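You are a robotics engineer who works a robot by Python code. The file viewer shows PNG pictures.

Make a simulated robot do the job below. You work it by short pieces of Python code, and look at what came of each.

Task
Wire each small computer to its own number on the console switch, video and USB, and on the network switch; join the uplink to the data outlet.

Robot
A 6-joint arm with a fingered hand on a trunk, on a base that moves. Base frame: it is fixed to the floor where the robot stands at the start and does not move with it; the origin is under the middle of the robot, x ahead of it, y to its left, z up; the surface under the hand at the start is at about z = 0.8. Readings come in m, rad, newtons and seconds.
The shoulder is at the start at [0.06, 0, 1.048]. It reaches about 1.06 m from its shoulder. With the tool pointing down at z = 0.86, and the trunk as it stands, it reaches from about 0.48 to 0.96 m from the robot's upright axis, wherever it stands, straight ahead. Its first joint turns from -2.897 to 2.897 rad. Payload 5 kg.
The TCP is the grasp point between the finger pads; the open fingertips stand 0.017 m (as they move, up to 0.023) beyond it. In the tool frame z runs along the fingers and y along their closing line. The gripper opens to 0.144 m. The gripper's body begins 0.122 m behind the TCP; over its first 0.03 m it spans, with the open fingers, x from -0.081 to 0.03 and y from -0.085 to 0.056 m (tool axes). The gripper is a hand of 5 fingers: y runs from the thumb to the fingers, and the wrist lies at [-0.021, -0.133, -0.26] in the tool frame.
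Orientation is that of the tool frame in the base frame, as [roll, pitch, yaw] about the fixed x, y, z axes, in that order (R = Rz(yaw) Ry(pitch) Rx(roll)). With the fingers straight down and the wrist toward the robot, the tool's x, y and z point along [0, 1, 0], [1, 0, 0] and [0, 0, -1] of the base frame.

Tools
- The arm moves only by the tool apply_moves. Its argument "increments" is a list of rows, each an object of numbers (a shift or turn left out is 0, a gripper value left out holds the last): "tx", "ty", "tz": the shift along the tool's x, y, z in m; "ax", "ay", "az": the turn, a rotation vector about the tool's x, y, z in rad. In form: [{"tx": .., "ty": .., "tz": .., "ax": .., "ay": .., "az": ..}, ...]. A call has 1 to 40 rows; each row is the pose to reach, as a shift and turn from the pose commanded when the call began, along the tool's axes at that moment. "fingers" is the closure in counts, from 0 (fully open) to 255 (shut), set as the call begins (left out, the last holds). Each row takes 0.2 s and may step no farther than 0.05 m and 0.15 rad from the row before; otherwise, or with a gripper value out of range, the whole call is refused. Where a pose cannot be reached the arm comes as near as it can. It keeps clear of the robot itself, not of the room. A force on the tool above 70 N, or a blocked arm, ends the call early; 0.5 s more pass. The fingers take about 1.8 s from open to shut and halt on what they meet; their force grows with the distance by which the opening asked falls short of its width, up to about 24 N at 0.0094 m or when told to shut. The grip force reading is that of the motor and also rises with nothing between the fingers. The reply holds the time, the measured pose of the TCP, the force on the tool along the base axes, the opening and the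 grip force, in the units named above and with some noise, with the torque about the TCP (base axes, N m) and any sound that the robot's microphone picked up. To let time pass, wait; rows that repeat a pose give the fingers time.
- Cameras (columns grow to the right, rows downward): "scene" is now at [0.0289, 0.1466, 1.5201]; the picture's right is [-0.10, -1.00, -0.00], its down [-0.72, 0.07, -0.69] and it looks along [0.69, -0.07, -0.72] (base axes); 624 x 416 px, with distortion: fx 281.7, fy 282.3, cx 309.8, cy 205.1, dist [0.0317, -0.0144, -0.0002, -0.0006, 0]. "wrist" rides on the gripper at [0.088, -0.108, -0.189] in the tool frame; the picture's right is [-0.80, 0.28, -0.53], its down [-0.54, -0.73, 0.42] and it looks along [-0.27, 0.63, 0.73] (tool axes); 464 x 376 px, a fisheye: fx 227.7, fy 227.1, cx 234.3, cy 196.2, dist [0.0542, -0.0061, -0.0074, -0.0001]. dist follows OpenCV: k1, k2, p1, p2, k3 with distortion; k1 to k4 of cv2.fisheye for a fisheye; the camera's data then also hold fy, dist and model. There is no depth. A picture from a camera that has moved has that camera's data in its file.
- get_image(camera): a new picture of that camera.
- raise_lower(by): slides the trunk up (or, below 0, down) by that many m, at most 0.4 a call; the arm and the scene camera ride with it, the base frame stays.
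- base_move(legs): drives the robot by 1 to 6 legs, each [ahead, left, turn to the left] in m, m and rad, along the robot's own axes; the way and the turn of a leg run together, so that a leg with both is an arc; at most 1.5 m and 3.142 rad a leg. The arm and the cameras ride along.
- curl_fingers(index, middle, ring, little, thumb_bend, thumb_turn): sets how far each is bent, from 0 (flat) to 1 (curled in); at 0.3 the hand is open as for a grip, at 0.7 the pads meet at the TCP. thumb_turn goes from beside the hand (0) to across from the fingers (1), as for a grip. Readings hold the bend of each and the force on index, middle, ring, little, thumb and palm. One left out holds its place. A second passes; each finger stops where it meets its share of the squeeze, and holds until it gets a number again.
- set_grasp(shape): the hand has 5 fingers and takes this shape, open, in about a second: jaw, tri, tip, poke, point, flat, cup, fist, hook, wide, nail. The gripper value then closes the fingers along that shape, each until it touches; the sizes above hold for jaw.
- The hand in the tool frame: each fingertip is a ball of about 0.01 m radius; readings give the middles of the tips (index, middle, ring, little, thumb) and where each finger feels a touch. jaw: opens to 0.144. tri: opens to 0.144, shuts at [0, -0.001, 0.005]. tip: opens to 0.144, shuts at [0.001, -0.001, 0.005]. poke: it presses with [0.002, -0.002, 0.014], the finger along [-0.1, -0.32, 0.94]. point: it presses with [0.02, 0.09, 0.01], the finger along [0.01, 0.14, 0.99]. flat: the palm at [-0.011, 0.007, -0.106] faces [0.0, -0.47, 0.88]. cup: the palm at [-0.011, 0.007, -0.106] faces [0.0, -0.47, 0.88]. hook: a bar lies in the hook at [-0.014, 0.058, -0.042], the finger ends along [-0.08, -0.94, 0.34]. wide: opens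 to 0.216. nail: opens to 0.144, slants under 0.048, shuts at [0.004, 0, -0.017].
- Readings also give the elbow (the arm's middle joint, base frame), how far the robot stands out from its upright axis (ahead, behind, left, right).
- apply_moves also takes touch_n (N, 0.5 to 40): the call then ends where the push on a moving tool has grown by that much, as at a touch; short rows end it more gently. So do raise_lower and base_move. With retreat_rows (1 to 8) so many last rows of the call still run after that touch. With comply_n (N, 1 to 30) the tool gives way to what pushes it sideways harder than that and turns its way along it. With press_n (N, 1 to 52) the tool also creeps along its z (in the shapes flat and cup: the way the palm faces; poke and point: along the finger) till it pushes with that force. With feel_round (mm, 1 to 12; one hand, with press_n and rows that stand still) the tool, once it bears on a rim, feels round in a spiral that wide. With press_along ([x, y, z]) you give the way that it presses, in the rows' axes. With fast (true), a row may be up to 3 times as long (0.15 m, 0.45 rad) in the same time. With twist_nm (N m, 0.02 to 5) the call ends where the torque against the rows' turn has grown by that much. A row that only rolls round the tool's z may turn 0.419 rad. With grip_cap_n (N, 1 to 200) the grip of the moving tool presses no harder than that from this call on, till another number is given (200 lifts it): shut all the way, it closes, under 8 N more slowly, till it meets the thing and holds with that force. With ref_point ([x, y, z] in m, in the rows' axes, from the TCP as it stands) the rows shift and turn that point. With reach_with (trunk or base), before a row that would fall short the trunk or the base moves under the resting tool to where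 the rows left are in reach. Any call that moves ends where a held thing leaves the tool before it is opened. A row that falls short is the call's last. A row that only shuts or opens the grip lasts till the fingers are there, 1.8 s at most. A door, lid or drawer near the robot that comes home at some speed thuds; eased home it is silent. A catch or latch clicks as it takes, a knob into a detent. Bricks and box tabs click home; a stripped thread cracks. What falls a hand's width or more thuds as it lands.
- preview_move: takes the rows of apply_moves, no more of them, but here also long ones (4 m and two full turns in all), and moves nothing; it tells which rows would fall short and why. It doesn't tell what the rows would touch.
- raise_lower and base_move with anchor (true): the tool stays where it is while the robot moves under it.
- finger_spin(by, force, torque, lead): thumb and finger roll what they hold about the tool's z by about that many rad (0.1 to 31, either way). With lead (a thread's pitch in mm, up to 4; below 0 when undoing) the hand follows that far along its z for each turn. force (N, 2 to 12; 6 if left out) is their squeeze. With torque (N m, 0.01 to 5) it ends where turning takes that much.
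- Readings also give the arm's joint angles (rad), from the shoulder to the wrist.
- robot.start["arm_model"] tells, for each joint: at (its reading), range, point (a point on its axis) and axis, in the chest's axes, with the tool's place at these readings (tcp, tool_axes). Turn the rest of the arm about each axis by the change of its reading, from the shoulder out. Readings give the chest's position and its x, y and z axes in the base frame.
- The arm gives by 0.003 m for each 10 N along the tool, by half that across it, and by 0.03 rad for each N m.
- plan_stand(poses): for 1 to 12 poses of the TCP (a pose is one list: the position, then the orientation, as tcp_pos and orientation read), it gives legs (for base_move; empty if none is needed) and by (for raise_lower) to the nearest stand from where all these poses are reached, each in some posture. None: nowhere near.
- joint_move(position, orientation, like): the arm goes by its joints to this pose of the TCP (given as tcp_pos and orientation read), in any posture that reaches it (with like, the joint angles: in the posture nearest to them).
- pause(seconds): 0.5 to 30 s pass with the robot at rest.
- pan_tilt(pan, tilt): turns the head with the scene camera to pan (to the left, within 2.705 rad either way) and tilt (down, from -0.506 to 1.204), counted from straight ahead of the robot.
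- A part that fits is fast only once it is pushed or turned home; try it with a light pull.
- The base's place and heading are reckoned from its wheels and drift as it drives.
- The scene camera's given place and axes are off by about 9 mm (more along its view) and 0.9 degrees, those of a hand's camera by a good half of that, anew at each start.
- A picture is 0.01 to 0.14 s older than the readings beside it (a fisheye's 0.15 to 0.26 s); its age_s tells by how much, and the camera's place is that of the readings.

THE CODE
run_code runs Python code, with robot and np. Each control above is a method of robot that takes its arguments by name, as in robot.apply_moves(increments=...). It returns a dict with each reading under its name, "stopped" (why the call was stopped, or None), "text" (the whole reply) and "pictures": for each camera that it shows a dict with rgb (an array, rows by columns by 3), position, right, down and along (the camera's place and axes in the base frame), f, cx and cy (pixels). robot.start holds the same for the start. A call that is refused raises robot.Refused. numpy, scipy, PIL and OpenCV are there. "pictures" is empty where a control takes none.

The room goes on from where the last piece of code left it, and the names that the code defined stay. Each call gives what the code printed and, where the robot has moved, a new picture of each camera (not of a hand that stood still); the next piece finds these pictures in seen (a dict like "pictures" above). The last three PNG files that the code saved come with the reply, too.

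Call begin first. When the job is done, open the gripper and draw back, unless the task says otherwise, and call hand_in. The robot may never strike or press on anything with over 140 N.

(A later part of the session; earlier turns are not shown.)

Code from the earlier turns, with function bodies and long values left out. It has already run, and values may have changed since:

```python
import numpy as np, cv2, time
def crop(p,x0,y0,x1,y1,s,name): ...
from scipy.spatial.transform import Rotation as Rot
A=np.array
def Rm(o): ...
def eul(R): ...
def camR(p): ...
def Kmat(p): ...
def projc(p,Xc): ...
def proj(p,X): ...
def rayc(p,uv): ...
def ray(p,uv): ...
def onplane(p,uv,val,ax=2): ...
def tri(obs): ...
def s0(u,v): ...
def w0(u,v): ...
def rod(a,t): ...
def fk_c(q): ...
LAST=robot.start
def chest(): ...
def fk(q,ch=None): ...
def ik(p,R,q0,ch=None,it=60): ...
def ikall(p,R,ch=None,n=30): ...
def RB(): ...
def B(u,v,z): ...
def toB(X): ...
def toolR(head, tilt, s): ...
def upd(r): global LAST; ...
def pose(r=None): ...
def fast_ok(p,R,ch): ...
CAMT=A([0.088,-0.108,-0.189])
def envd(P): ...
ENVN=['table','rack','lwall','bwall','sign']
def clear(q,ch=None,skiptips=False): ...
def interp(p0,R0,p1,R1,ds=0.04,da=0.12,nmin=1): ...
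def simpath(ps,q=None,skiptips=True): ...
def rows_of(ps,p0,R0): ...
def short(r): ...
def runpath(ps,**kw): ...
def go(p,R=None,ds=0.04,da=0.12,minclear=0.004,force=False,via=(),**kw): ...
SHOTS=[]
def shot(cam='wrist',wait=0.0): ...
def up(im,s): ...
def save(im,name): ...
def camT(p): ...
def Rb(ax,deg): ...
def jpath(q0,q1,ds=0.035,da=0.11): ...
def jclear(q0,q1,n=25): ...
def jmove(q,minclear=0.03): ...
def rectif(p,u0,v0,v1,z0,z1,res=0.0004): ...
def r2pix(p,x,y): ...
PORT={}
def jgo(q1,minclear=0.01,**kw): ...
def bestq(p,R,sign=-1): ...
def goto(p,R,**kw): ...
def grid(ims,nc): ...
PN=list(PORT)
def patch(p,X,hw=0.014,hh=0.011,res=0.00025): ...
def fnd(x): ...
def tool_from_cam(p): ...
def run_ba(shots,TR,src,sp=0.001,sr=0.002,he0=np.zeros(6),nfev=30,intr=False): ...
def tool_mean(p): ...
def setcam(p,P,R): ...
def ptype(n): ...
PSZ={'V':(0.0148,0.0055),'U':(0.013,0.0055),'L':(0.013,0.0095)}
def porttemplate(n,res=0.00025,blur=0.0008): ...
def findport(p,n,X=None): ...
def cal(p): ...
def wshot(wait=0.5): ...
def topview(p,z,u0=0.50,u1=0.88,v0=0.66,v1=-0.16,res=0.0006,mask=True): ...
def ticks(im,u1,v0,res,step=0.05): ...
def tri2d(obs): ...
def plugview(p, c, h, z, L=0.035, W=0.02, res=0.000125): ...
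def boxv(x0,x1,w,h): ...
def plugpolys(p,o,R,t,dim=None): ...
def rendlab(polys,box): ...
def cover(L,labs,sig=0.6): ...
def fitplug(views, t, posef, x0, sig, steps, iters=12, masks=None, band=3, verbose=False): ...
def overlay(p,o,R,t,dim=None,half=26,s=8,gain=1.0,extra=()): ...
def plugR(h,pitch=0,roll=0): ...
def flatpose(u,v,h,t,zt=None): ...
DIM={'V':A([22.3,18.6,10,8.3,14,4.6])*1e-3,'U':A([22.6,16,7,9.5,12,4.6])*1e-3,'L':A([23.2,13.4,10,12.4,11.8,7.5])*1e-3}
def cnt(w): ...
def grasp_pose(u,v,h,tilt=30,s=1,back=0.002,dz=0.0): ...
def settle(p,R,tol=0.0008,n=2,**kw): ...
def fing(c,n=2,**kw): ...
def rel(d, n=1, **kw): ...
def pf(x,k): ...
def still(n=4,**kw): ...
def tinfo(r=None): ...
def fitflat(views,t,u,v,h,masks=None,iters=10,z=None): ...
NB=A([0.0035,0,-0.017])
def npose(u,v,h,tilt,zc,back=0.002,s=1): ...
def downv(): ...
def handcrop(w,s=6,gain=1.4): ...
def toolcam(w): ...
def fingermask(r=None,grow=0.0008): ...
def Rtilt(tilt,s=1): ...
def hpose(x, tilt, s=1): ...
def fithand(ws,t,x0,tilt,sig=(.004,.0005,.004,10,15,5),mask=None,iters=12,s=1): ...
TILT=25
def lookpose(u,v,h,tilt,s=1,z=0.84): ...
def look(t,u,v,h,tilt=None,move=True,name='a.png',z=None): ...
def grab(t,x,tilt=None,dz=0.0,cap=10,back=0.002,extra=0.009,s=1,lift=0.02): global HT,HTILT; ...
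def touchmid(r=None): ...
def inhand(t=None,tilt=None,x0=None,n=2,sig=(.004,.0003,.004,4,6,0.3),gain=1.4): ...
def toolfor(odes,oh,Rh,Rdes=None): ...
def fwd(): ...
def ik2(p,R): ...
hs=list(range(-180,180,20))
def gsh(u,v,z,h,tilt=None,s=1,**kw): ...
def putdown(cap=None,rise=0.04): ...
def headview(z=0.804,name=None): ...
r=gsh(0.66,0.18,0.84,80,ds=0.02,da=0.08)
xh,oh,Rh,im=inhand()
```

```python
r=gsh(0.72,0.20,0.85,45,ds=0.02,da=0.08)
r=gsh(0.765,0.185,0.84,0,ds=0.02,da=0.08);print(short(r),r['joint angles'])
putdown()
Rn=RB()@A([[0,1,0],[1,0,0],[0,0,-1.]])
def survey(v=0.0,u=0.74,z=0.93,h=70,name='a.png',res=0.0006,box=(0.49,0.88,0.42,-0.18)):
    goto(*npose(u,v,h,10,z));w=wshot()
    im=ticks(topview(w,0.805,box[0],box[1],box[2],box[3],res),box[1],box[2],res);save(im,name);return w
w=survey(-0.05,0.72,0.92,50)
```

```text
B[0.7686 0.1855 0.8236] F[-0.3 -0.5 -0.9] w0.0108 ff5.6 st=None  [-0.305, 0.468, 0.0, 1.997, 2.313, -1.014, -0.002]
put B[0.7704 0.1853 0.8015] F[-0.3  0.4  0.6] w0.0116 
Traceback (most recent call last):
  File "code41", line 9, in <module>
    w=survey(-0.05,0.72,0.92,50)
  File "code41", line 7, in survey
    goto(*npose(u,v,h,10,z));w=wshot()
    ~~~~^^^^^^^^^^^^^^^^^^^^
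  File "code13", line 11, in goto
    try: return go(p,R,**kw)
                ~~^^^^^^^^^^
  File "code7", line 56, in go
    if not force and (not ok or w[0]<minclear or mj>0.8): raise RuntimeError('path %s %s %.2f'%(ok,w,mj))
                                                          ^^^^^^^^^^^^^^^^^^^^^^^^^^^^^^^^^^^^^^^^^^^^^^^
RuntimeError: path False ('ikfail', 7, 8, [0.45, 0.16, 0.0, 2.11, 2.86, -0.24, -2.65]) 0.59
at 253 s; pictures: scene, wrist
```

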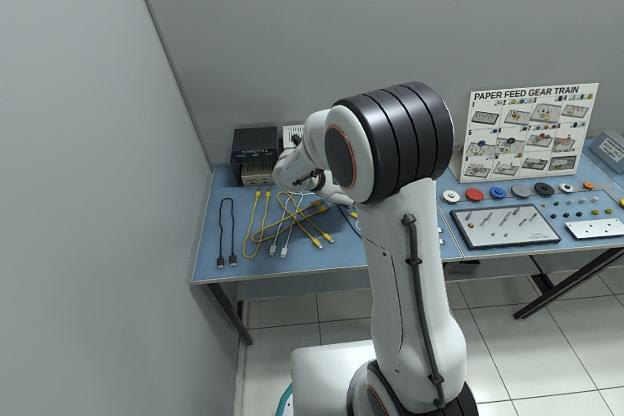

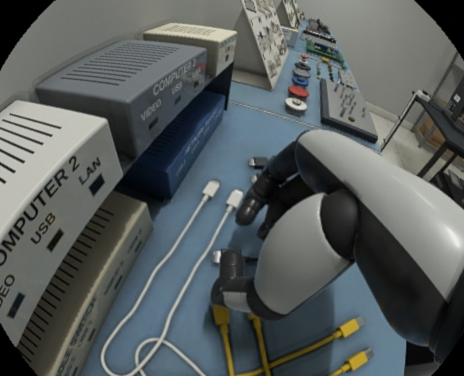

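```python
def ikset(p,R):
    out=[]
    seeds=[[0,0.5,0,1.8,a,b,c] for a,b,c in [(2,-1,0),(0,-1,0),(-2,-1,0),(2.5,-2,0),(-2.5,-2,0),(1,-1.5,-2),(-1,-1.5,2),(-1.3,1.2,2.5),(1,1.2,-2.5),(0,1,0),(-1,2,1),(1,2,-1),(2.5,1,2.5),(-2.5,1,-2.5),(2.5,0.4,-2.5),(2.5,-0.4,-2.5),(-2.5,-0.4,2.5)]]+[LAST['joint angles']]
    for s in seeds:
        q,e=ik(p,R,s,it=40)
        if e<5e-4 and abs(q[0])<1.6 and not any(np.abs(q-o).max()<0.05 for o in out): out.append(q)
    return out
def travel(p,R,branch=None,nextposes=(),**kw):
    q0=A(LAST['joint angles']);p0,R0=pose()
    def follows(q):
        pp,RR=p,R
        for a,b in nextposes:
            ok,q,w,mj=simpath(interp(pp,RR,a,b),q);pp,RR=a,b
            if not ok or mj>0.6: return False
        return True
    for lift in (0,0.06,0.12):
        zz=max(p0[2],p[2])+lift;via=[] if lift==0 else [(A([p0[0],p0[1],zz]),R0),(A([p[0],p[1],zz]),R)]
        ps=[];a,b=p0,R0
        for c,d in via+[(p,R)]: ps+=interp(a,b,c,d);a,b=c,d
        ok,q,w,mj=simpath(ps,skiptips=False)
        if ok and w[0]>0.008 and mj<0.5 and (branch is None or q[5]*branch>0) and follows(q): return go(p,R,via=via,**kw)
    cands=[]
    for l0 in (0,0.06,0.12,0.18):
        ok,qa,w,mj=simpath(interp(p0,R0,p0+[0,0,l0],R0))
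        if not ok: continue
        for q in ikset(p,R):
            if (branch and q[5]*branch<0) or not follows(q): continue
            for l1 in (0,0.06,0.12,0.18):
                ok,qb,w,mj=simpath(interp(p,R,p+[0,0,l1],R),q)
                if not ok or w[0]<0.004: continue
                c=jclear(qa,qb);zmin=min(fk(qa+(qb-qa)*t)[0][2] for t in np.linspace(0,1,20))
                if c[0]>0.035 and zmin>0.87: cands.append((np.abs(qb-qa).sum()+8*(l0+l1),l0,l1,qb))
    if not cands: raise RuntimeError('no way')
    _,l0,l1,qb=min(cands,key=lambda c:c[0])
    if l0: go(p0+[0,0,l0],R0,**kw)
    jmove(qb,minclear=0.02)
    return go(p,R,**kw)
def survey(v=-0.12,u=0.68,z=0.93,h=80,name='a.png',res=0.0006,box=(0.49,0.88,0.42,-0.18)):
    travel(*npose(u,v,h,15,z));w=wshot()
    im=ticks(topview(w,0.805,box[0],box[1],box[2],box[3],res),box[1],box[2],res);save(im,name);return w
w=survey()
```

```text
at 258 s; pictures: scene, wrist, a.png
```

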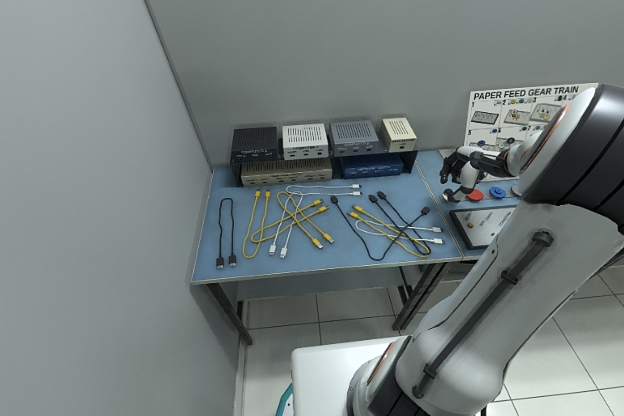

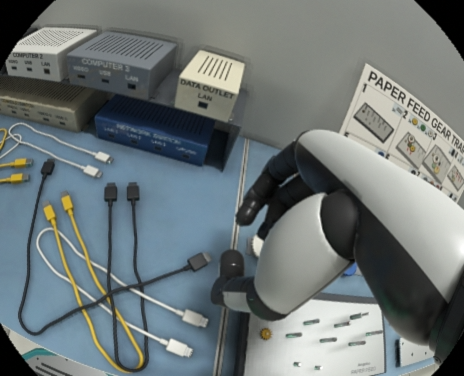

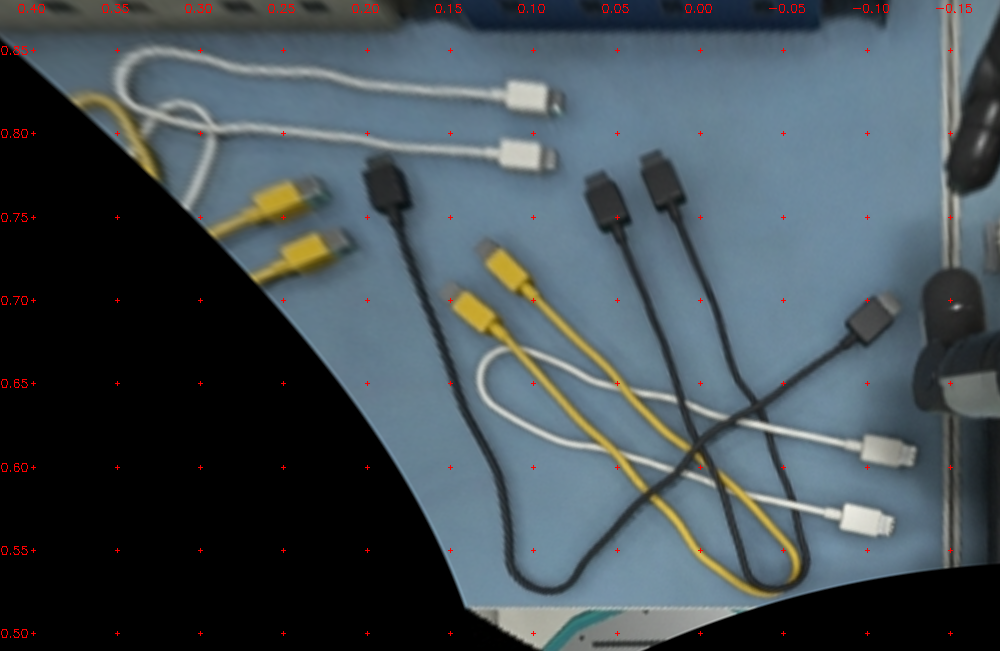

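```python
def look(t,u,v,h,tilt=None,move=True,z=None,s=1,branch=None,nxt=()):
    tilt=tilt or TILT
    if move: travel(*lookpose(u,v,h,tilt,s),branch=branch,nextposes=[npose(u,v,h,tilt,0.813,s=s)]+list(nxt),fingers=cnt(0.036))
    w=wshot();x,(o,Rp)=fitflat([w],t,u,v,h,masks=[fingermask()],z=z)
    print('plug',x,LAST['joint angles']);return x,overlay(w,o,Rp,t,gain=1.3,half=45,s=5),w
x,im,w=look('L',0.689,0.1343,46.9,nxt=[npose(0.8,-0.04,0,25,0.83)]);save(im,'a.png')
```

```text
jmove B[0.6679 0.1286 0.8822] F[ 0.2  0.6 -0.4] w0.0292 ff0.0 st=None  [0.15, -0.068, 0.0, 2.522, 0.862, -0.113, -0.066]
plug [ 0.6905  0.1325 50.7085] [0.141, 0.117, 0.0, 2.541, 0.386, -0.337, 0.545]
at 263 s; pictures: scene, wrist, a.png
```

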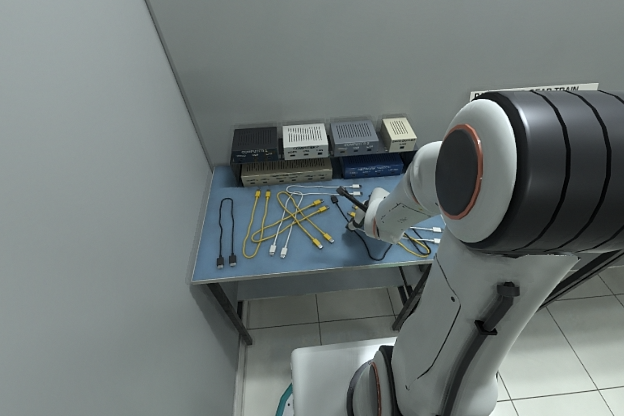

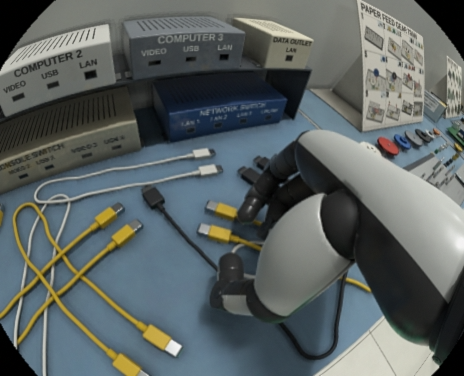

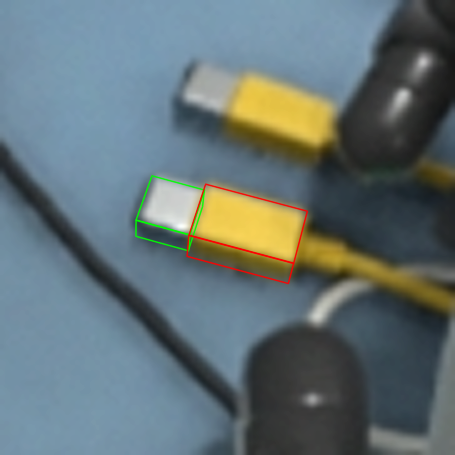

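```python
ZG={'L':0.8142,'U':0.8135,'V':0.8150}
def zc_now(): return (pose()[0]+pose()[1]@NB)[2]
def grab(t,x,tilt=None,cap=12,back=0.003,extra=0.008,s=1,lift=0.02,zg=None,spread=0.026):
    global HT,HTILT
    tilt=tilt or TILT;HT=t;HTILT=tilt;zg=zg or ZG[t];W=DIM[t][1]
    p,R=npose(*x,tilt,0.83,back=back,s=s);p=p+plugR(x[2])[:,1]*(-0.001*s)
    go(p,R,fingers=cnt(W+extra),grip_cap_n=200);settle(p,R)
    for k in range(3):
        r=rel([0,0,-(zc_now()-0.808)],n=10,touch_n=2.5)
        r=still(3,press_n=2,press_along=downv());zc=zc_now();print('down zc %.4f'%zc,tinfo())
        if zc<zg+0.0012 or k==2 or not spread: break
        fing(cnt(W+extra+spread),n=4);rel([0,0,0.012]);fing(cnt(W+extra),n=4)
        pp=p.copy();pp[2]-=0.003;go(pp,R)
    if zc<zg-0.0004: rel([0,0,zg-zc+0.0005])
    w1=wshot()
    r=still(8,fingers=255,grip_cap_n=cap);print('shut zc %.4f'%zc_now(),short(r),tinfo())
    w2=wshot()
    if lift: r=rel([0,0,lift],n=max(2,int(lift/0.005)));r=still(3);print('up',short(r),tinfo())
    return w1,w2,wshot()
ws=grab('L',[0.690,0.1333,48.5])
xh,oh,Rh,im=inhand()
save(np.hstack([handcrop(w,4) for w in ws]+[im[32:392]]),'a.png')
```

```text
down zc 0.8215 ff[2.1, 0.0, 0.0, 0.0, 0.0, 0.0] tipI[0.0039, 0.0207, -0.0156] tipT[0.0025, -0.0218, -0.0177] touchI[-0.0038, 0.0253, -0.0075] touchTNone
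down zc 0.8219 ff[1.8, 0.1, 0.0, 0.1, 0.1, 0.0] tipI[0.004, 0.0209, -0.0161] tipT[0.0031, -0.0225, -0.018] touchI[-0.0044, 0.0234, -0.0076] touchTNone
down zc 0.8218 ff[1.7, 0.0, 0.1, 0.0, 0.1, 0.1] tipI[0.0042, 0.0211, -0.0159] tipT[0.0032, -0.0212, -0.0181] touchI[-0.0039, 0.0245, -0.0085] touchTNone
shut zc 0.8210 B[0.6911 0.134  0.8041] F[-0.3 -1.6 -0.5] w0.0062 ff12.1 st=None  ff[10.2, 0.0, 0.1, 0.1, 10.2, 0.1] tipI[0.0055, 0.0129, -0.0148] tipT[0.0035, -0.016, -0.0172] touchI[-0.0003, 0.0057, -0.0069] touchT[-0.0036, -0.0077, -0.0073]
up B[0.691  0.134  0.8236] F[0.4 0.2 0.5] w0.0062 ff10.9 st=None  ff[10.0, 0.1, 0.0, 0.0, 10.1, 0.0] tipI[0.0055, 0.0129, -0.0148] tipT[0.0035, -0.016, -0.0172] touchI[-0.0014, 0.0057, -0.0072] touchT[-0.0013, -0.0081, -0.0075]
hand [ 0.0005 -0.0006 -0.0036 -7.4843 -6.5788  0.0241] touch [-0.0008 -0.0008 -0.0065]
at 290 s; pictures: scene, wrist, a.png
```

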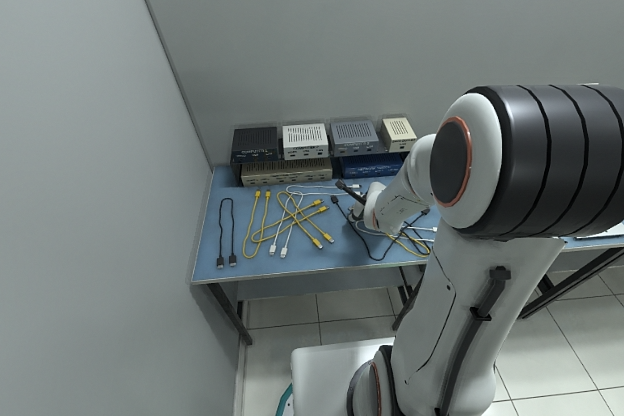

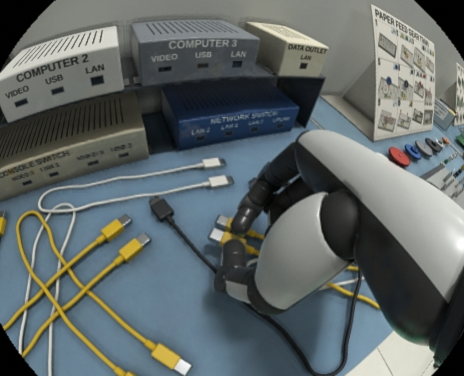

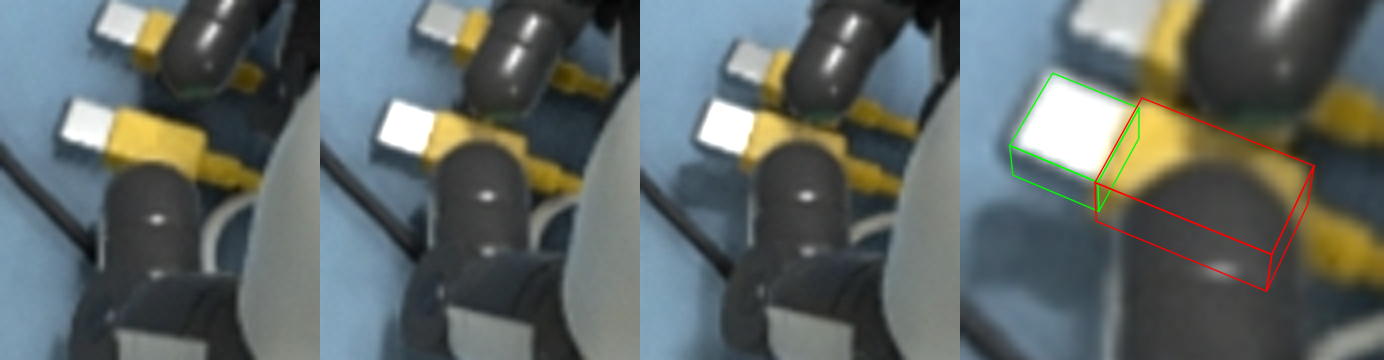

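```python
r=gsh(0.72,0.07,0.85,25,ds=0.02,da=0.08)
r=gsh(0.79,-0.055,0.84,0,ds=0.02,da=0.08);print(short(r),r['joint angles'],tinfo())
w=wshot();save(w['rgb'],'b.png')
putdown()
x,im,w=look('L',0.792,-0.055,0);save(im,'a.png')
```

```text
B[ 0.794  -0.0551  0.8232] F[-0.2 -0.7 -0.1] w0.0057 ff11.6 st=None  [0.192, 0.489, 0.0, 1.963, 1.96, -0.677, -0.269] ff[11.3, 0.0, 0.0, 0.0, 11.5, 0.0] tipI[0.0047, 0.0133, -0.0149] tipT[0.0037, -0.0154, -0.0174] touchI[-0.0005, 0.0059, -0.0066] touchT[-0.0012, -0.0071, -0.0049]
put B[ 0.794  -0.0547  0.8039] F[-0.   0.1  0.5] w0.00
jmove B[ 0.7751 -0.0434  0.8836] F[0.9 0.2 0.5] w0.0339 ff0.1 st=None  [0.178, 0.326, 0.0, 2.021, 2.135, -0.723, -0.436]
plug [  0.7914  -0.0549 -10.3887] [0.176, 0.443, 0.0, 2.039, 1.941, -0.679, -0.227]
at 303 s; pictures: scene, wrist, b.png, a.png
```

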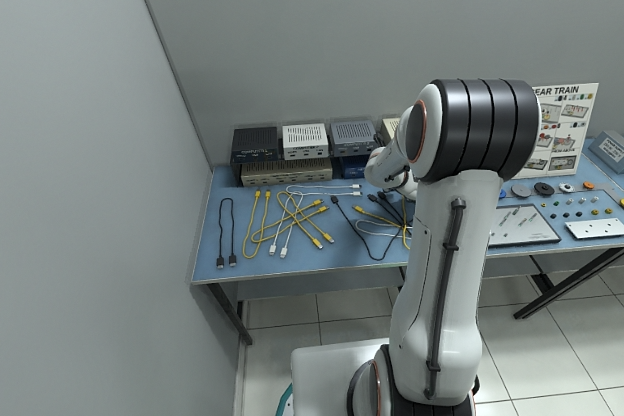

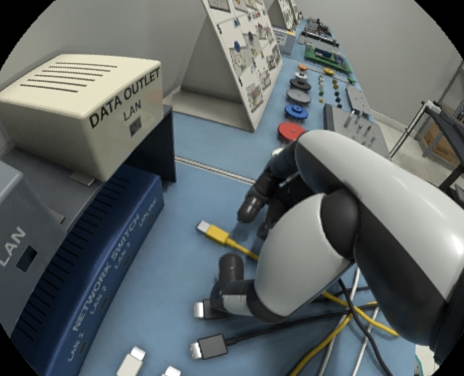

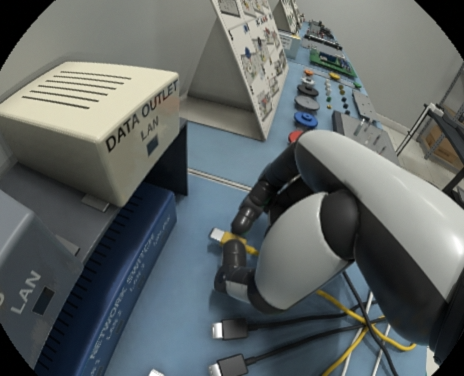

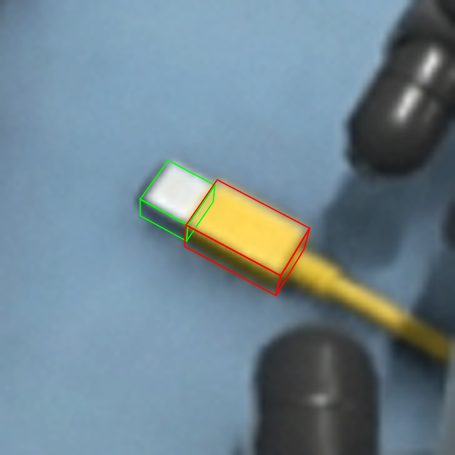

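```python
HS=[((0.0035,0,-0.017),0.011),((0.0035,0.022,-0.017),0.010),((0.003,-0.024,-0.018),0.010),((0.003,0.045,-0.03),0.011),((0.003,-0.055,-0.018),0.011),((0.005,0.05,-0.06),0.014),((0.005,-0.06,-0.06),0.022),((0.005,0.035,-0.09),0.02),((-0.06,0.025,-0.10),0.022),((0.005,-0.06,-0.09),0.025),((-0.055,-0.01,-0.14),0.03),((0,-0.01,-0.14),0.034),((-0.02,-0.06,-0.17),0.05),(tuple(CAMT),0.03)]
HP=A([h[0] for h in HS]);HR=A([h[1] for h in HS])
def clear(q,ch=None,skiptips=False):
    p,R,pts,axs=fk(q,ch)
    P=list(p+HP@R.T);Rr=list(HR)
    if skiptips:P=P[5:];Rr=Rr[5:]
    P+= [pts[5],pts[4],pts[4]*0.7+pts[3]*0.3,(pts[4]+pts[3])/2,pts[3],pts[2]];Rr+=[0.05,0.05,0.05,0.055,0.065,0.09]
    D=envd(A(P))-A(Rr)[:,None];i,j=np.unravel_index(D.argmin(),D.shape)
    return float(D.min()),ENVN[j],int(i)
def flatref(w2,t,x):
    x3,(o3,R3)=fitflat([w2],t,*x,masks=[fingermask()]);c=w2['tR'].T@(o3-R3[:,0]*DIM[t][0]/2-w2['tp'])
    e=Rot.from_matrix(Rtilt(HTILT).T@w2['tR'].T@R3).as_euler('ZYX',degrees=True);xr=np.r_[c,e[0],-e[1],e[2]];print('flatref',xr)
    return xr,overlay(w2,o3,R3,t,gain=1.3)
ws=grab('L',x,spread=0,lift=0.012)
xr,im0=flatref(ws[1],'L',x)
xh,oh,Rh,im=inhand(x0=xr,sig=(.002,.0003,.002,4,0.7,0.3))
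save(np.hstack([im0,im]),'a.png')
```

```text
down zc 0.8122 ff[0.2, 0.0, 0.0, 0.0, 2.0, 0.0] tipI[0.0041, 0.0212, -0.0165] tipT[0.0036, -0.0218, -0.0184] touchINone touchT[-0.0031, -0.0178, -0.0071]
shut zc 0.8126 B[ 0.7924 -0.0549  0.7957] F[-0.8  0.1  0.6] w0.0090 ff5.6 st=None  ff[4.0, 0.0, 0.1, 0.0, 3.9, 0.0] tipI[0.0043, 0.0136, -0.0159] tipT[0.0024, -0.0173, -0.018] touchI[0.0038, 0.0058, -0.0162] touchT[0.0022, -0.0088, -0.0178]
up B[ 0.791  -0.0547  0.8068] F[-0.8 -0.2 -1.6] w0.0090 ff5.8 st=None  ff[4.1, 0.0, 0.0, 0.0, 3.9, 0.1] tipI[0.0043, 0.0136, -0.0159] tipT[0.0024, -0.0173, -0.018] touchI[0.0044, 0.0059, -0.0159] touchT[0.0025, -0.0079, -0.0172]
flatref [ 0.0042 -0.0001 -0.0097  3.6041  0.2239  0.3892]
hand [ 0.0046 -0.0002 -0.0098  2.4356 -0.8187  0.0686] touch [ 0.0037 -0.0005 -0.0165]
at 315 s; pictures: scene, wrist, a.png
```

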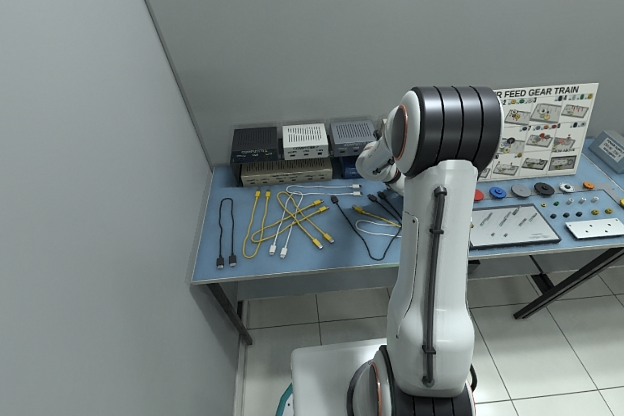

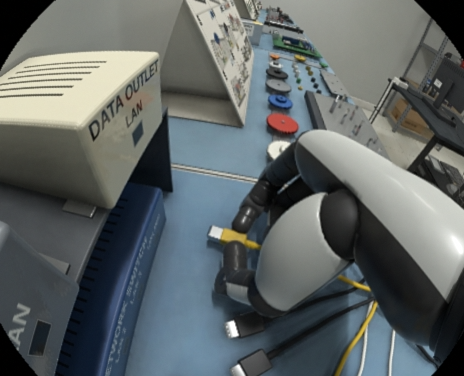

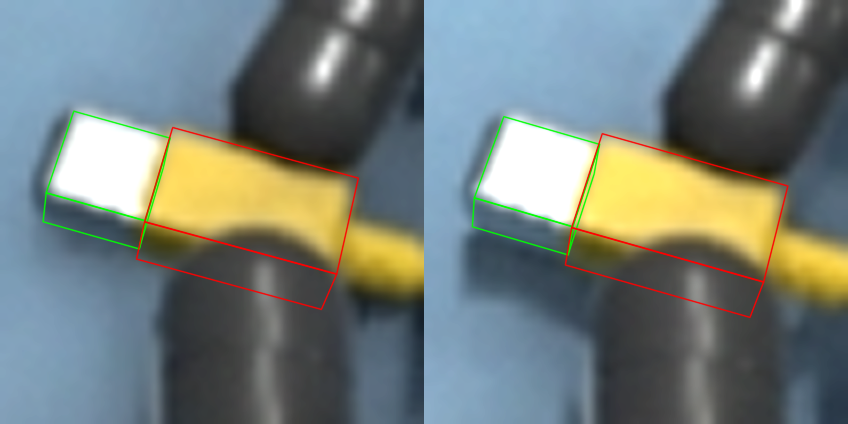

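```python
TL={'L':0.0138,'U':0.0105,'V':0.0095}
def portrect(n):
    w,h=PSZ[ptype(n)];return PORT[n]+A([[0,-w/2,-h/2],[0,w/2,-h/2],[0,w/2,h/2],[0,-w/2,h/2]])@RB().T
def meanpose(w):
    pf,Rf_=fk(w['q'])[:2];return w['tp'],w['tR']
def showport(n,w,half=34,s=7,gain=1.5):
    o=w['tp']+w['tR']@oh;R=w['tR']@Rh
    tip=toB(o+R[:,0]*TL[HT])-toB(PORT[n]);e=Rot.from_matrix(plugR(0).T@R).as_euler('ZYX',degrees=True)
    print('tip-port mm',np.round(tip*1000,1),'ypr',np.round(e*[1,-1,1],1))
    return overlay(w,o,R,HT,half=half,s=s,gain=gain,extra=[portrect(m) for m in PN if np.linalg.norm(PORT[m]-PORT[n])<0.06]),tip
def toport(n,gap=0.004,dv=0,dz=0,**kw):
    p,R=toolfor(PORT[n]+B(-TL[HT]-gap,dv,dz),oh,Rh);go(p,R,minclear=-0.004,**kw);return p,R
p,R=toport('NU',0.02,ds=0.02)
xh,oh,Rh,im=inhand(x0=xr,sig=(.002,.0003,.002,4,0.7,0.3))
p,R=toport('NU',0.004,ds=0.01);print(short(LAST),tinfo(),clear(A(LAST['joint angles']),skiptips=True))
w=wshot();im2,tip=showport('NU',w)
save(np.hstack([im,im2[:424]]),'a.png')
save(np.clip(rectif(w,0.8625,0.08,-0.10,0.80,0.97,0.0003)*1.4,0,255).astype(np.uint8),'b.png')
```

```text
hand [ 0.0045 -0.0006 -0.0106  2.9072 -0.7468  0.0349] touch [ 0.0037 -0.0011 -0.0161]
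B[ 0.8356 -0.0418  0.8089] F[-0.1 -0.  -0.4] w0.0095 ff6.0 st=None  ff[4.4, 0.0, 0.0, 0.0, 4.4, 0.0] tipI[0.0053, 0.0142, -0.0158] tipT[0.0024, -0.0173, -0.018] touchI[0.0048, 0.0057, -0.0162] touchT[0.0028, -0.008, -0.0164] (0.024290756653082467, 'rack', 1)
tip-port mm [-2.3 -1.3  1.7] ypr [ 0.1  0.2 -0. ]
at 318 s; pictures: scene, wrist, a.png, b.png
```

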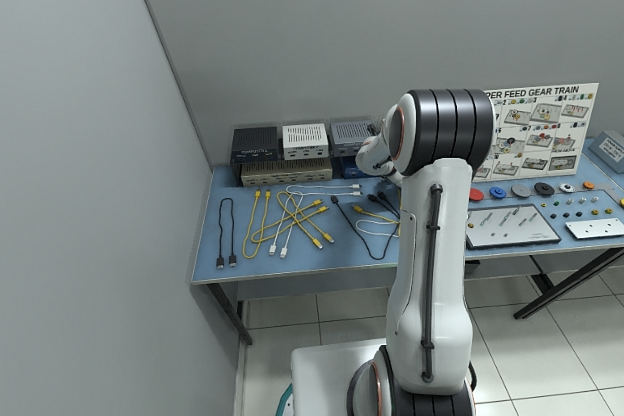

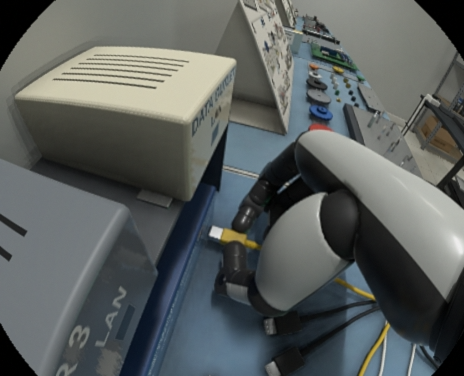

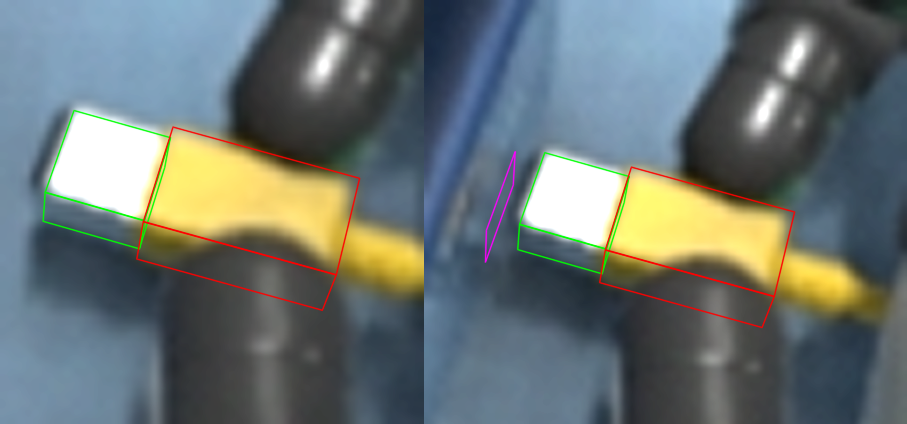

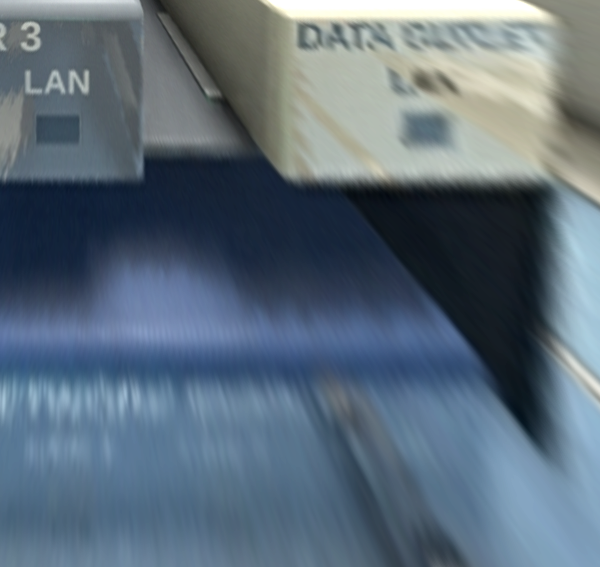

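```python
D=[];off=0
for i in range(12):
    d=-0.003 if i%2==0 else 0.003;rel([d,0,0]);off+=d
    w=cal(shot('wrist',0));a,Ra=tool_from_cam(w if False else SHOTS[-1]);f=fk(w['q'])[0]
    w2=cal(shot('wrist',0.5));a2,_=tool_from_cam(SHOTS[-1])
    D.append(np.r_[toB(w['tcp']),toB(a),toB(f),toB(w2['tcp']),toB(a2)]-np.tile(toB(p)+[off,0,0],5))
D=A(D)*1000;print(np.round(D,1));print(D.mean(0));print(D.std(0))
```

```text
[[ 1.3 -1.1  1.7  1.3 -0.4  1.1  0.9 -1.3  0.7  1.5 -1.2  1.5  1.4 -0.4  0.9]
 [ 1.9 -1.5  2.4  1.5 -1.6  1.1  1.2 -1.7  1.5  1.8 -1.4  2.6  1.5 -1.6  1.2]
 [ 0.9 -2.2  0.6  1.2 -2.4  0.2  0.3 -2.5  0.5  1.  -2.   0.6  1.2 -2.3  0.3]
 [ 1.1 -1.1  1.7  1.5 -1.1  0.6  1.1 -1.7  1.6  1.2 -1.2  1.6  1.5 -1.2  0.5]
 [ 2.3 -2.   1.5  2.2 -2.8  1.1  1.5 -2.5  0.8  2.3 -2.   1.4  2.2 -2.8  1.1]
 [ 1.  -1.1  1.7  1.6 -1.8  1.3  1.  -0.7  1.5  1.1 -1.1  1.7  1.7 -1.8  1.4]
 [ 0.8 -1.4  1.   1.4 -1.8  1.5  0.8 -2.5  1.9  0.9 -1.4  0.9  1.4 -1.7  1.3]
 [ 1.4 -1.4  1.   1.9 -1.6  0.6  1.2 -1.7  1.5  1.4 -1.3  1.2  1.9 -1.6  0.7]
 [ 2.3  0.2  2.6  1.7 -1.3  1.4  2.3 -1.5  2.2  2.4  0.1  2.5  1.8 -1.3  1.3]
 [ 1.5 -1.1  0.8  0.4 -0.3  0.6  0.6 -1.7  1.1  1.3 -1.   0.9  0.4 -0.3  0.7]
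 [ 0.7 -2.3  1.3  1.6 -1.9  1.5  1.2 -2.6  1.4  0.8 -2.3  1.3  1.7 -1.9  1.4]
 [ 2.1 -1.8  1.   0.9 -1.8  1.4  0.9 -3.   0.9  2.1 -1.8  1.   1.1 -1.7  1.3]]
[ 1.4576 -1.3868  1.4416  1.4426 -1.5597  1.0502  1.0836 -1.9437  1.2887  1.4897 -1.378   1.4332  1.4713 -1.5529  1.0192]
[0.5471 0.6401 0.5908 0.4497 0.6927 0.4172 0.4741 0.6278 0.4833 0.5147 0.6037 0.5864 0.4457 0.6692 0.3577]
at 331 s; pictures: scene, wrist
```

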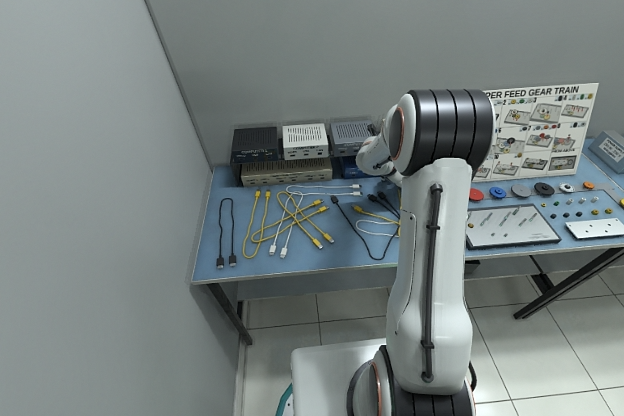

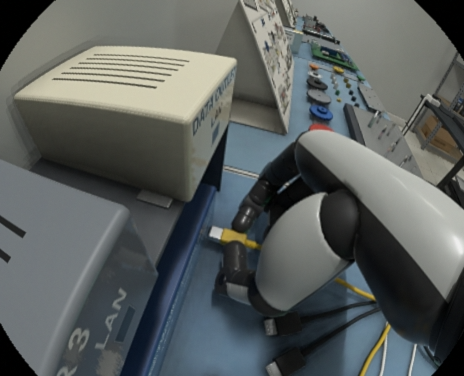

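```python
def avgpose(n=6,amp=0.002):
    P=[];Rs=[];off=0
    for i in range(n):
        d=-amp if i%2==0 else amp;rel([d,0,0]);off+=d
        w=cal(shot('wrist',0));P.append(w['tp']-B(off,0,0));Rs.append(w['tR']);SHOTS.pop()
    return np.mean(P,0),Rot.from_matrix(Rs).mean().as_matrix()
def tipoff(n,pp,RR):
    o=pp+RR@oh;R=RR@Rh;return toB(o+R[:,0]*TL[HT])-toB(PORT[n])
def align(n,gap=0.003,dv=0,dz=0,k=6):
    pp,RR=avgpose(k);t=tipoff(n,pp,RR);d=A([-gap,dv,dz])-t;print('align corr mm',np.round(d*1000,1));rel(d);return d
def depth(n): return tipoff(n,*pose())*1000
def snd(r):
    return [l for l in r['text'].split('\n') if any(k in l.lower() for k in ('sound','heard','click','thud','microphone'))]
rel(-D.mean(0)[:6].reshape(2,3).mean(0)/1000)
align('NU',k=4)
r=rel([0.012,0,0],n=12,touch_n=2);print(depth('NU'),short(r),tinfo(),snd(r))
w=wshot();im2,tip=showport('NU',w);save(im2,'a.png')
```

```text
align corr mm [ 1.5 -0.   0.2]
[-0.591  -0.374   0.9886] B[ 0.8371 -0.041   0.8085] F[0.2 0.9 0.2] w0.0098 ff6.8 st=stopped in row 6: the force on the tool changed by as much as was asked; the commanded pose now lies on the row's line, as far along as the tool got  ff[5.3, 0.0, 0.0, 0.1, 5.4, 0.0] tipI[0.0037, 0.0143, -0.016] tipT[0.0026, -0.0167, -0.0179] touchI[0.0041, 0.0062, -0.015] touchT[0.003, -0.0081, -0.016] []
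tip-port mm [ 0.5 -0.2  0.8] ypr [ 0.   0.2 -0. ]
at 336 s; pictures: scene, wrist, a.png
```

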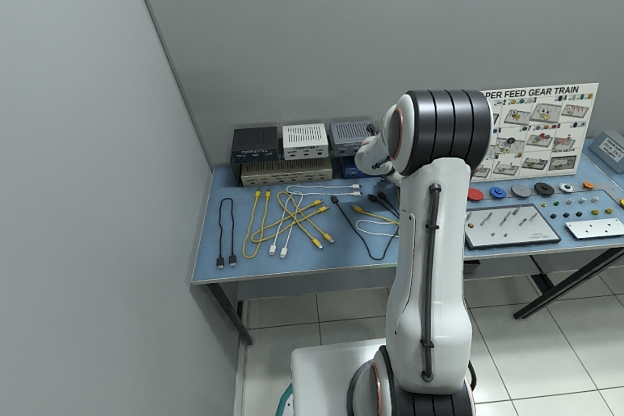

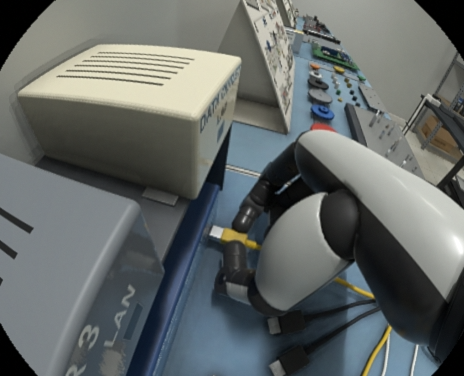

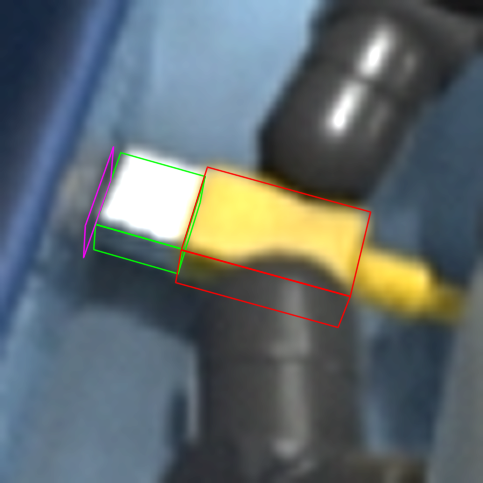

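```python
CUR=A([0.,0.])
def tap(n,dv,dz,F=2.0,fw=0.007):
    global CUR
    d=depth(n)[0]/1000;rel([-0.002-max(d,0),0,0]);rel([0,(dv-CUR[0])/1000,(dz-CUR[1])/1000]);CUR=A([dv,dz],float)
    r=rel([fw,0,0],n=int(fw/0.001),touch_n=F);dd=depth(n)
    print('tap',dv,dz,np.round(dd,1),'F',np.round(toB(A(r['force'])),1),'stop' if r['stopped'] else 'FREE',snd(r));return dd[0],r
for dv,dz in [(-0.5,-1),(0.5,1),(-1,0.5),(1,-0.5),(-1,-2),(1,2)]:
    d,r=tap('NU',dv,dz)
    if d>2.5 or not r['stopped']:break
w=wshot();im2,tip=showport('NU',w);save(im2,'a.png')
```

```text
tap -0.5 -1 [ 1.2  0.2 -1.1] F [-1.1  0.3 -0.2] stop []
tap 0.5 1 [1.5 0.5 0.9] F [-0.7 -0.1  0.1] stop []
tap -1 0.5 [ 2.8 -1.4  1.4] F [-0.6  0.2 -0.9] stop []
tip-port mm [ 2.7 -0.2 -0.4] ypr [ 0.1  0.2 -0. ]
at 345 s; pictures: scene, wrist, a.png
```

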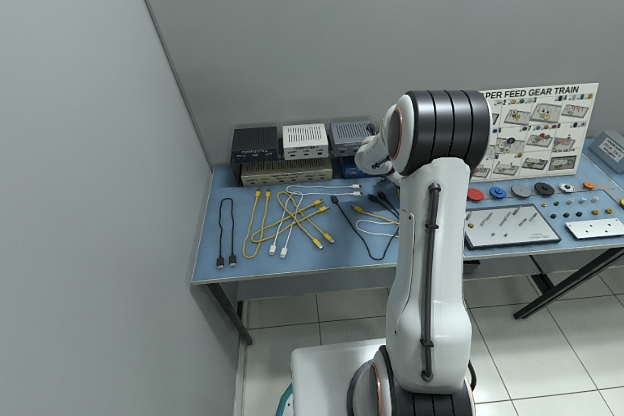

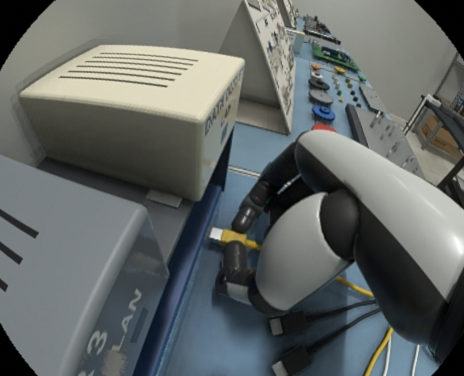

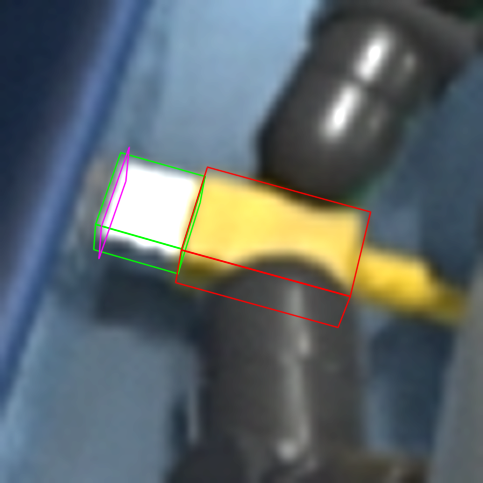

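```python
ims=[]
for F in (4,6):
    r=still(8,press_n=F,press_along=fwd());print(F,depth('NU'),short(r),tinfo(),snd(r))
    w=wshot();ims.append(showport('NU',w)[0])
print(r['text'][-400:])
save(np.hstack(ims),'a.png')
```

```text
4 [ 4.0393 -0.2338 -0.4114] B[ 0.8417 -0.0409  0.8071] F[-4.   1.1  0.9] w0.0074 ff11.9 st=None  ff[10.4, 0.0, 0.0, 0.1, 11.1, 0.0] tipI[0.0057, 0.0134, -0.0154] tipT[0.0027, -0.0162, -0.018] touchI[0.0035, 0.0059, -0.0139] touchT[0.0031, -0.0085, -0.0159] []
tip-port mm [ 3.7 -0.9 -0.1] ypr [ 0.1  0.2 -0.1]
6 [ 6.6458 -0.6538  0.8886] B[ 0.8443 -0.0413  0.8084] F[-4.8  1.6  0.5] w0.0079 ff11.8 st=None  ff[10.9, 0.0, 0.0, 0.1, 12.9, 0.0] tipI[0.0032, 0.0143, -0.0155] tipT[0.0027, -0.0162, -0.018] touchI[0.0026, 0.0064, -0.0128] touchT[0.0018, -0.0079, -0.0149] []
tip-port mm [ 7.2 -1.1  0.3] ypr [ 0.1  0.2 -0. ]
084, -0.754, -0.278]
elbow: [0.4415, 0.02, 1.3109]
joints allow a turn about the tool's z of: [0.698, -4.887]
trunk travel left (down, up): [-0.457, 0.133]
robot x, y, heading: [0.1598, 0.1248, -0.253]
stands out: [0.735, 0.319, 0.319, 0.319]
chest position: [0.1596, 0.1262, 1.0472]
chest axes: [[0.9683, -0.25, -0.001], [0.25, 0.9683, -0.0001], [0.001, -0.0001, 1.0]]
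head pan, tilt: [-0.101, 0.85]
at 350 s; pictures: scene, wrist, a.png
```

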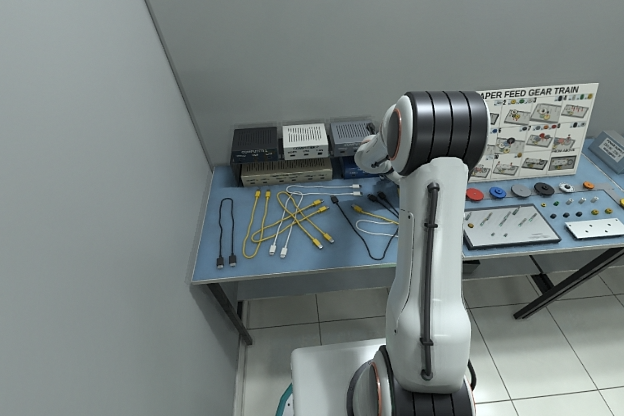

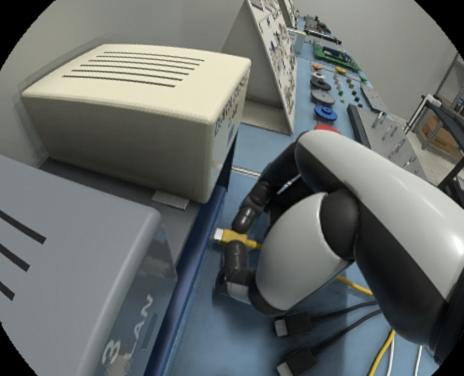

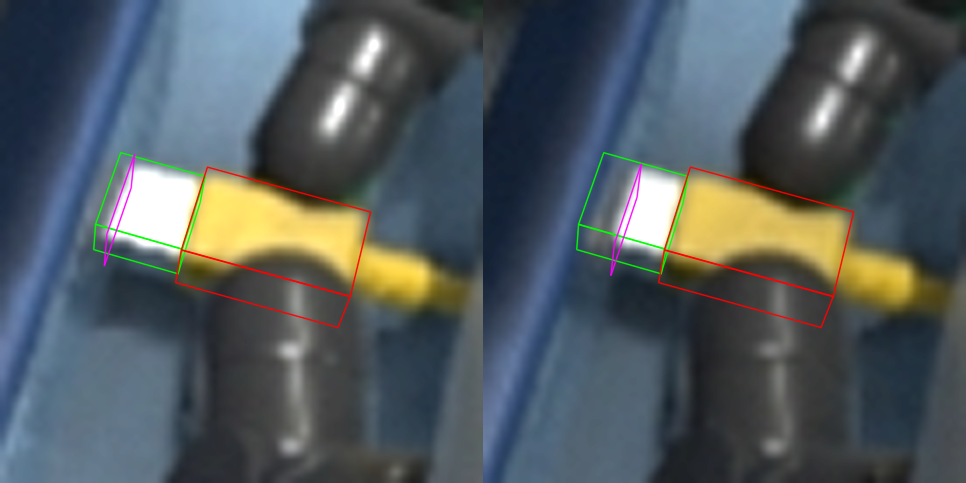

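```python
ims=[]
for F in (8,9):
    r=still(8,press_n=F,press_along=fwd());print(F,depth('NU'),short(r),tinfo(),snd(r))
    w=wshot();ims.append(showport('NU',w)[0]);print(r['text'].split('head pan')[1])
save(np.hstack(ims),'a.png')
```

```text
8 [ 8.9198 -1.3975 -0.5094] B[ 0.8466 -0.042   0.807 ] F[-7.9  2.1  2.2] w0.0085 ff12.4 st=None  ff[11.1, 0.1, 0.1, 0.0, 13.5, 0.1] tipI[0.0038, 0.0129, -0.0169] tipT[0.0027, -0.0162, -0.018] touchI[0.0015, 0.006, -0.0135] touchT[0.0021, -0.0077, -0.0157] []
tip-port mm [ 8.8 -1.1 -0.6] ypr [ 0.1  0.2 -0. ]
, tilt: [-0.101, 0.85]
9 [ 8.9465 -1.4938 -0.5094] B[ 0.8466 -0.0421  0.807 ] F[-7.6  2.6  2.2] w0.0086 ff12.5 st=None  ff[10.9, 0.1, 0.1, 0.0, 13.0, 0.0] tipI[0.0038, 0.0129, -0.0169] tipT[0.0027, -0.0162, -0.018] touchI[0.0024, 0.0049, -0.0138] touchT[0.0023, -0.0084, -0.0151] []
tip-port mm [ 8.9 -1.2 -0.7] ypr [ 0.1  0.2 -0. ]
, tilt: [-0.101, 0.85]
at 355 s; pictures: scene, wrist, a.png
```

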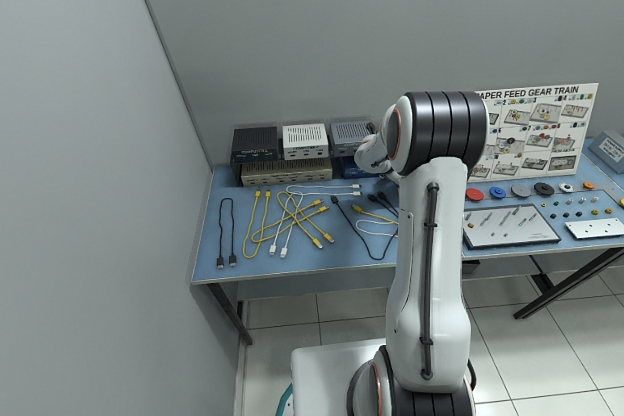

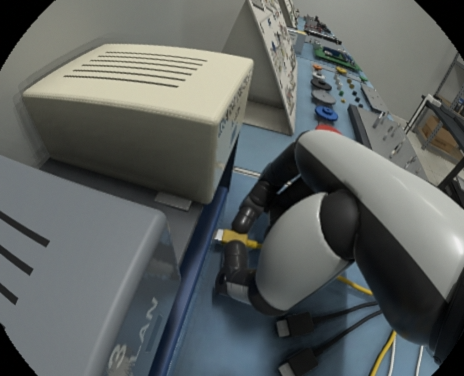

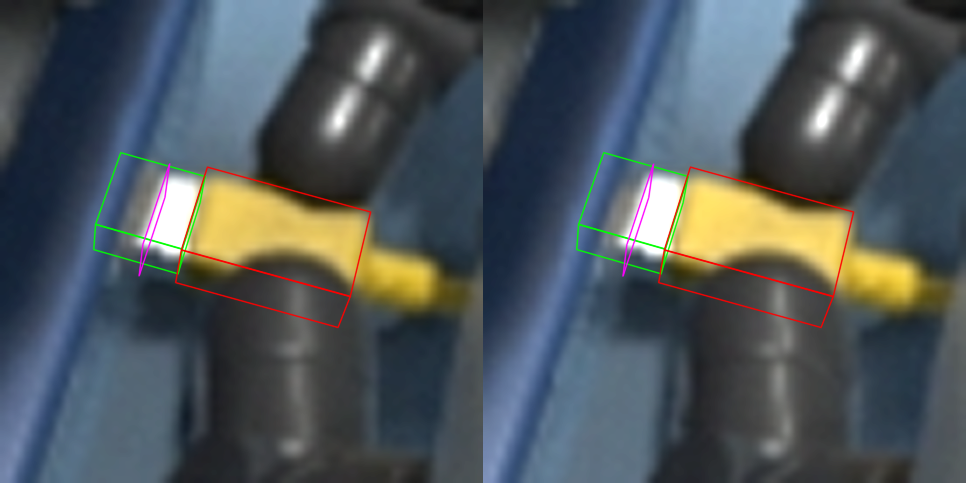

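```python
ims=[]
rel([0,0.0005,0.0005])
for F in (12,15):
    r=still(8,press_n=F,press_along=fwd(),grip_cap_n=200,fingers=255);print(F,depth('NU'),short(r),tinfo(),snd(r))
    w=wshot();ims.append(showport('NU',w)[0]);print(r['text'].split('head pan')[1])
save(np.hstack(ims),'a.png')
```

```text
12 [14.7093 -0.453   1.0588] B[ 0.8524 -0.0411  0.8086] F[-9.8  2.3  1.7] w0.0084 ff24.5 st=None  ff[19.5, 0.0, 0.0, 0.0, 22.2, 0.0] tipI[0.0038, 0.0129, -0.0169] tipT[0.0027, -0.0162, -0.018] touchI[0.0015, 0.0061, -0.0114] touchT[0.0015, -0.0076, -0.0128] ['heard: snap']
tip-port mm [14.6 -1.   0.5] ypr [ 0.   0.1 -0.2]
, tilt: [-0.101, 0.85]
heard: snap
15 [14.2122 -0.9762  0.8604] B[ 0.8519 -0.0416  0.8084] F[-12.6   3.5   1.1] w0.0084 ff24.3 st=None  ff[19.4, 0.1, 0.0, 0.1, 22.8, 0.0] tipI[0.0038, 0.0129, -0.0169] tipT[0.0027, -0.0162, -0.018] touchI[0.0013, 0.0066, -0.0111] touchT[0.0015, -0.0081, -0.0126] []
tip-port mm [13.6 -0.5  0.4] ypr [ 0.   0.1 -0.1]
, tilt: [-0.101, 0.85]
at 360 s; pictures: scene, wrist, a.png
```

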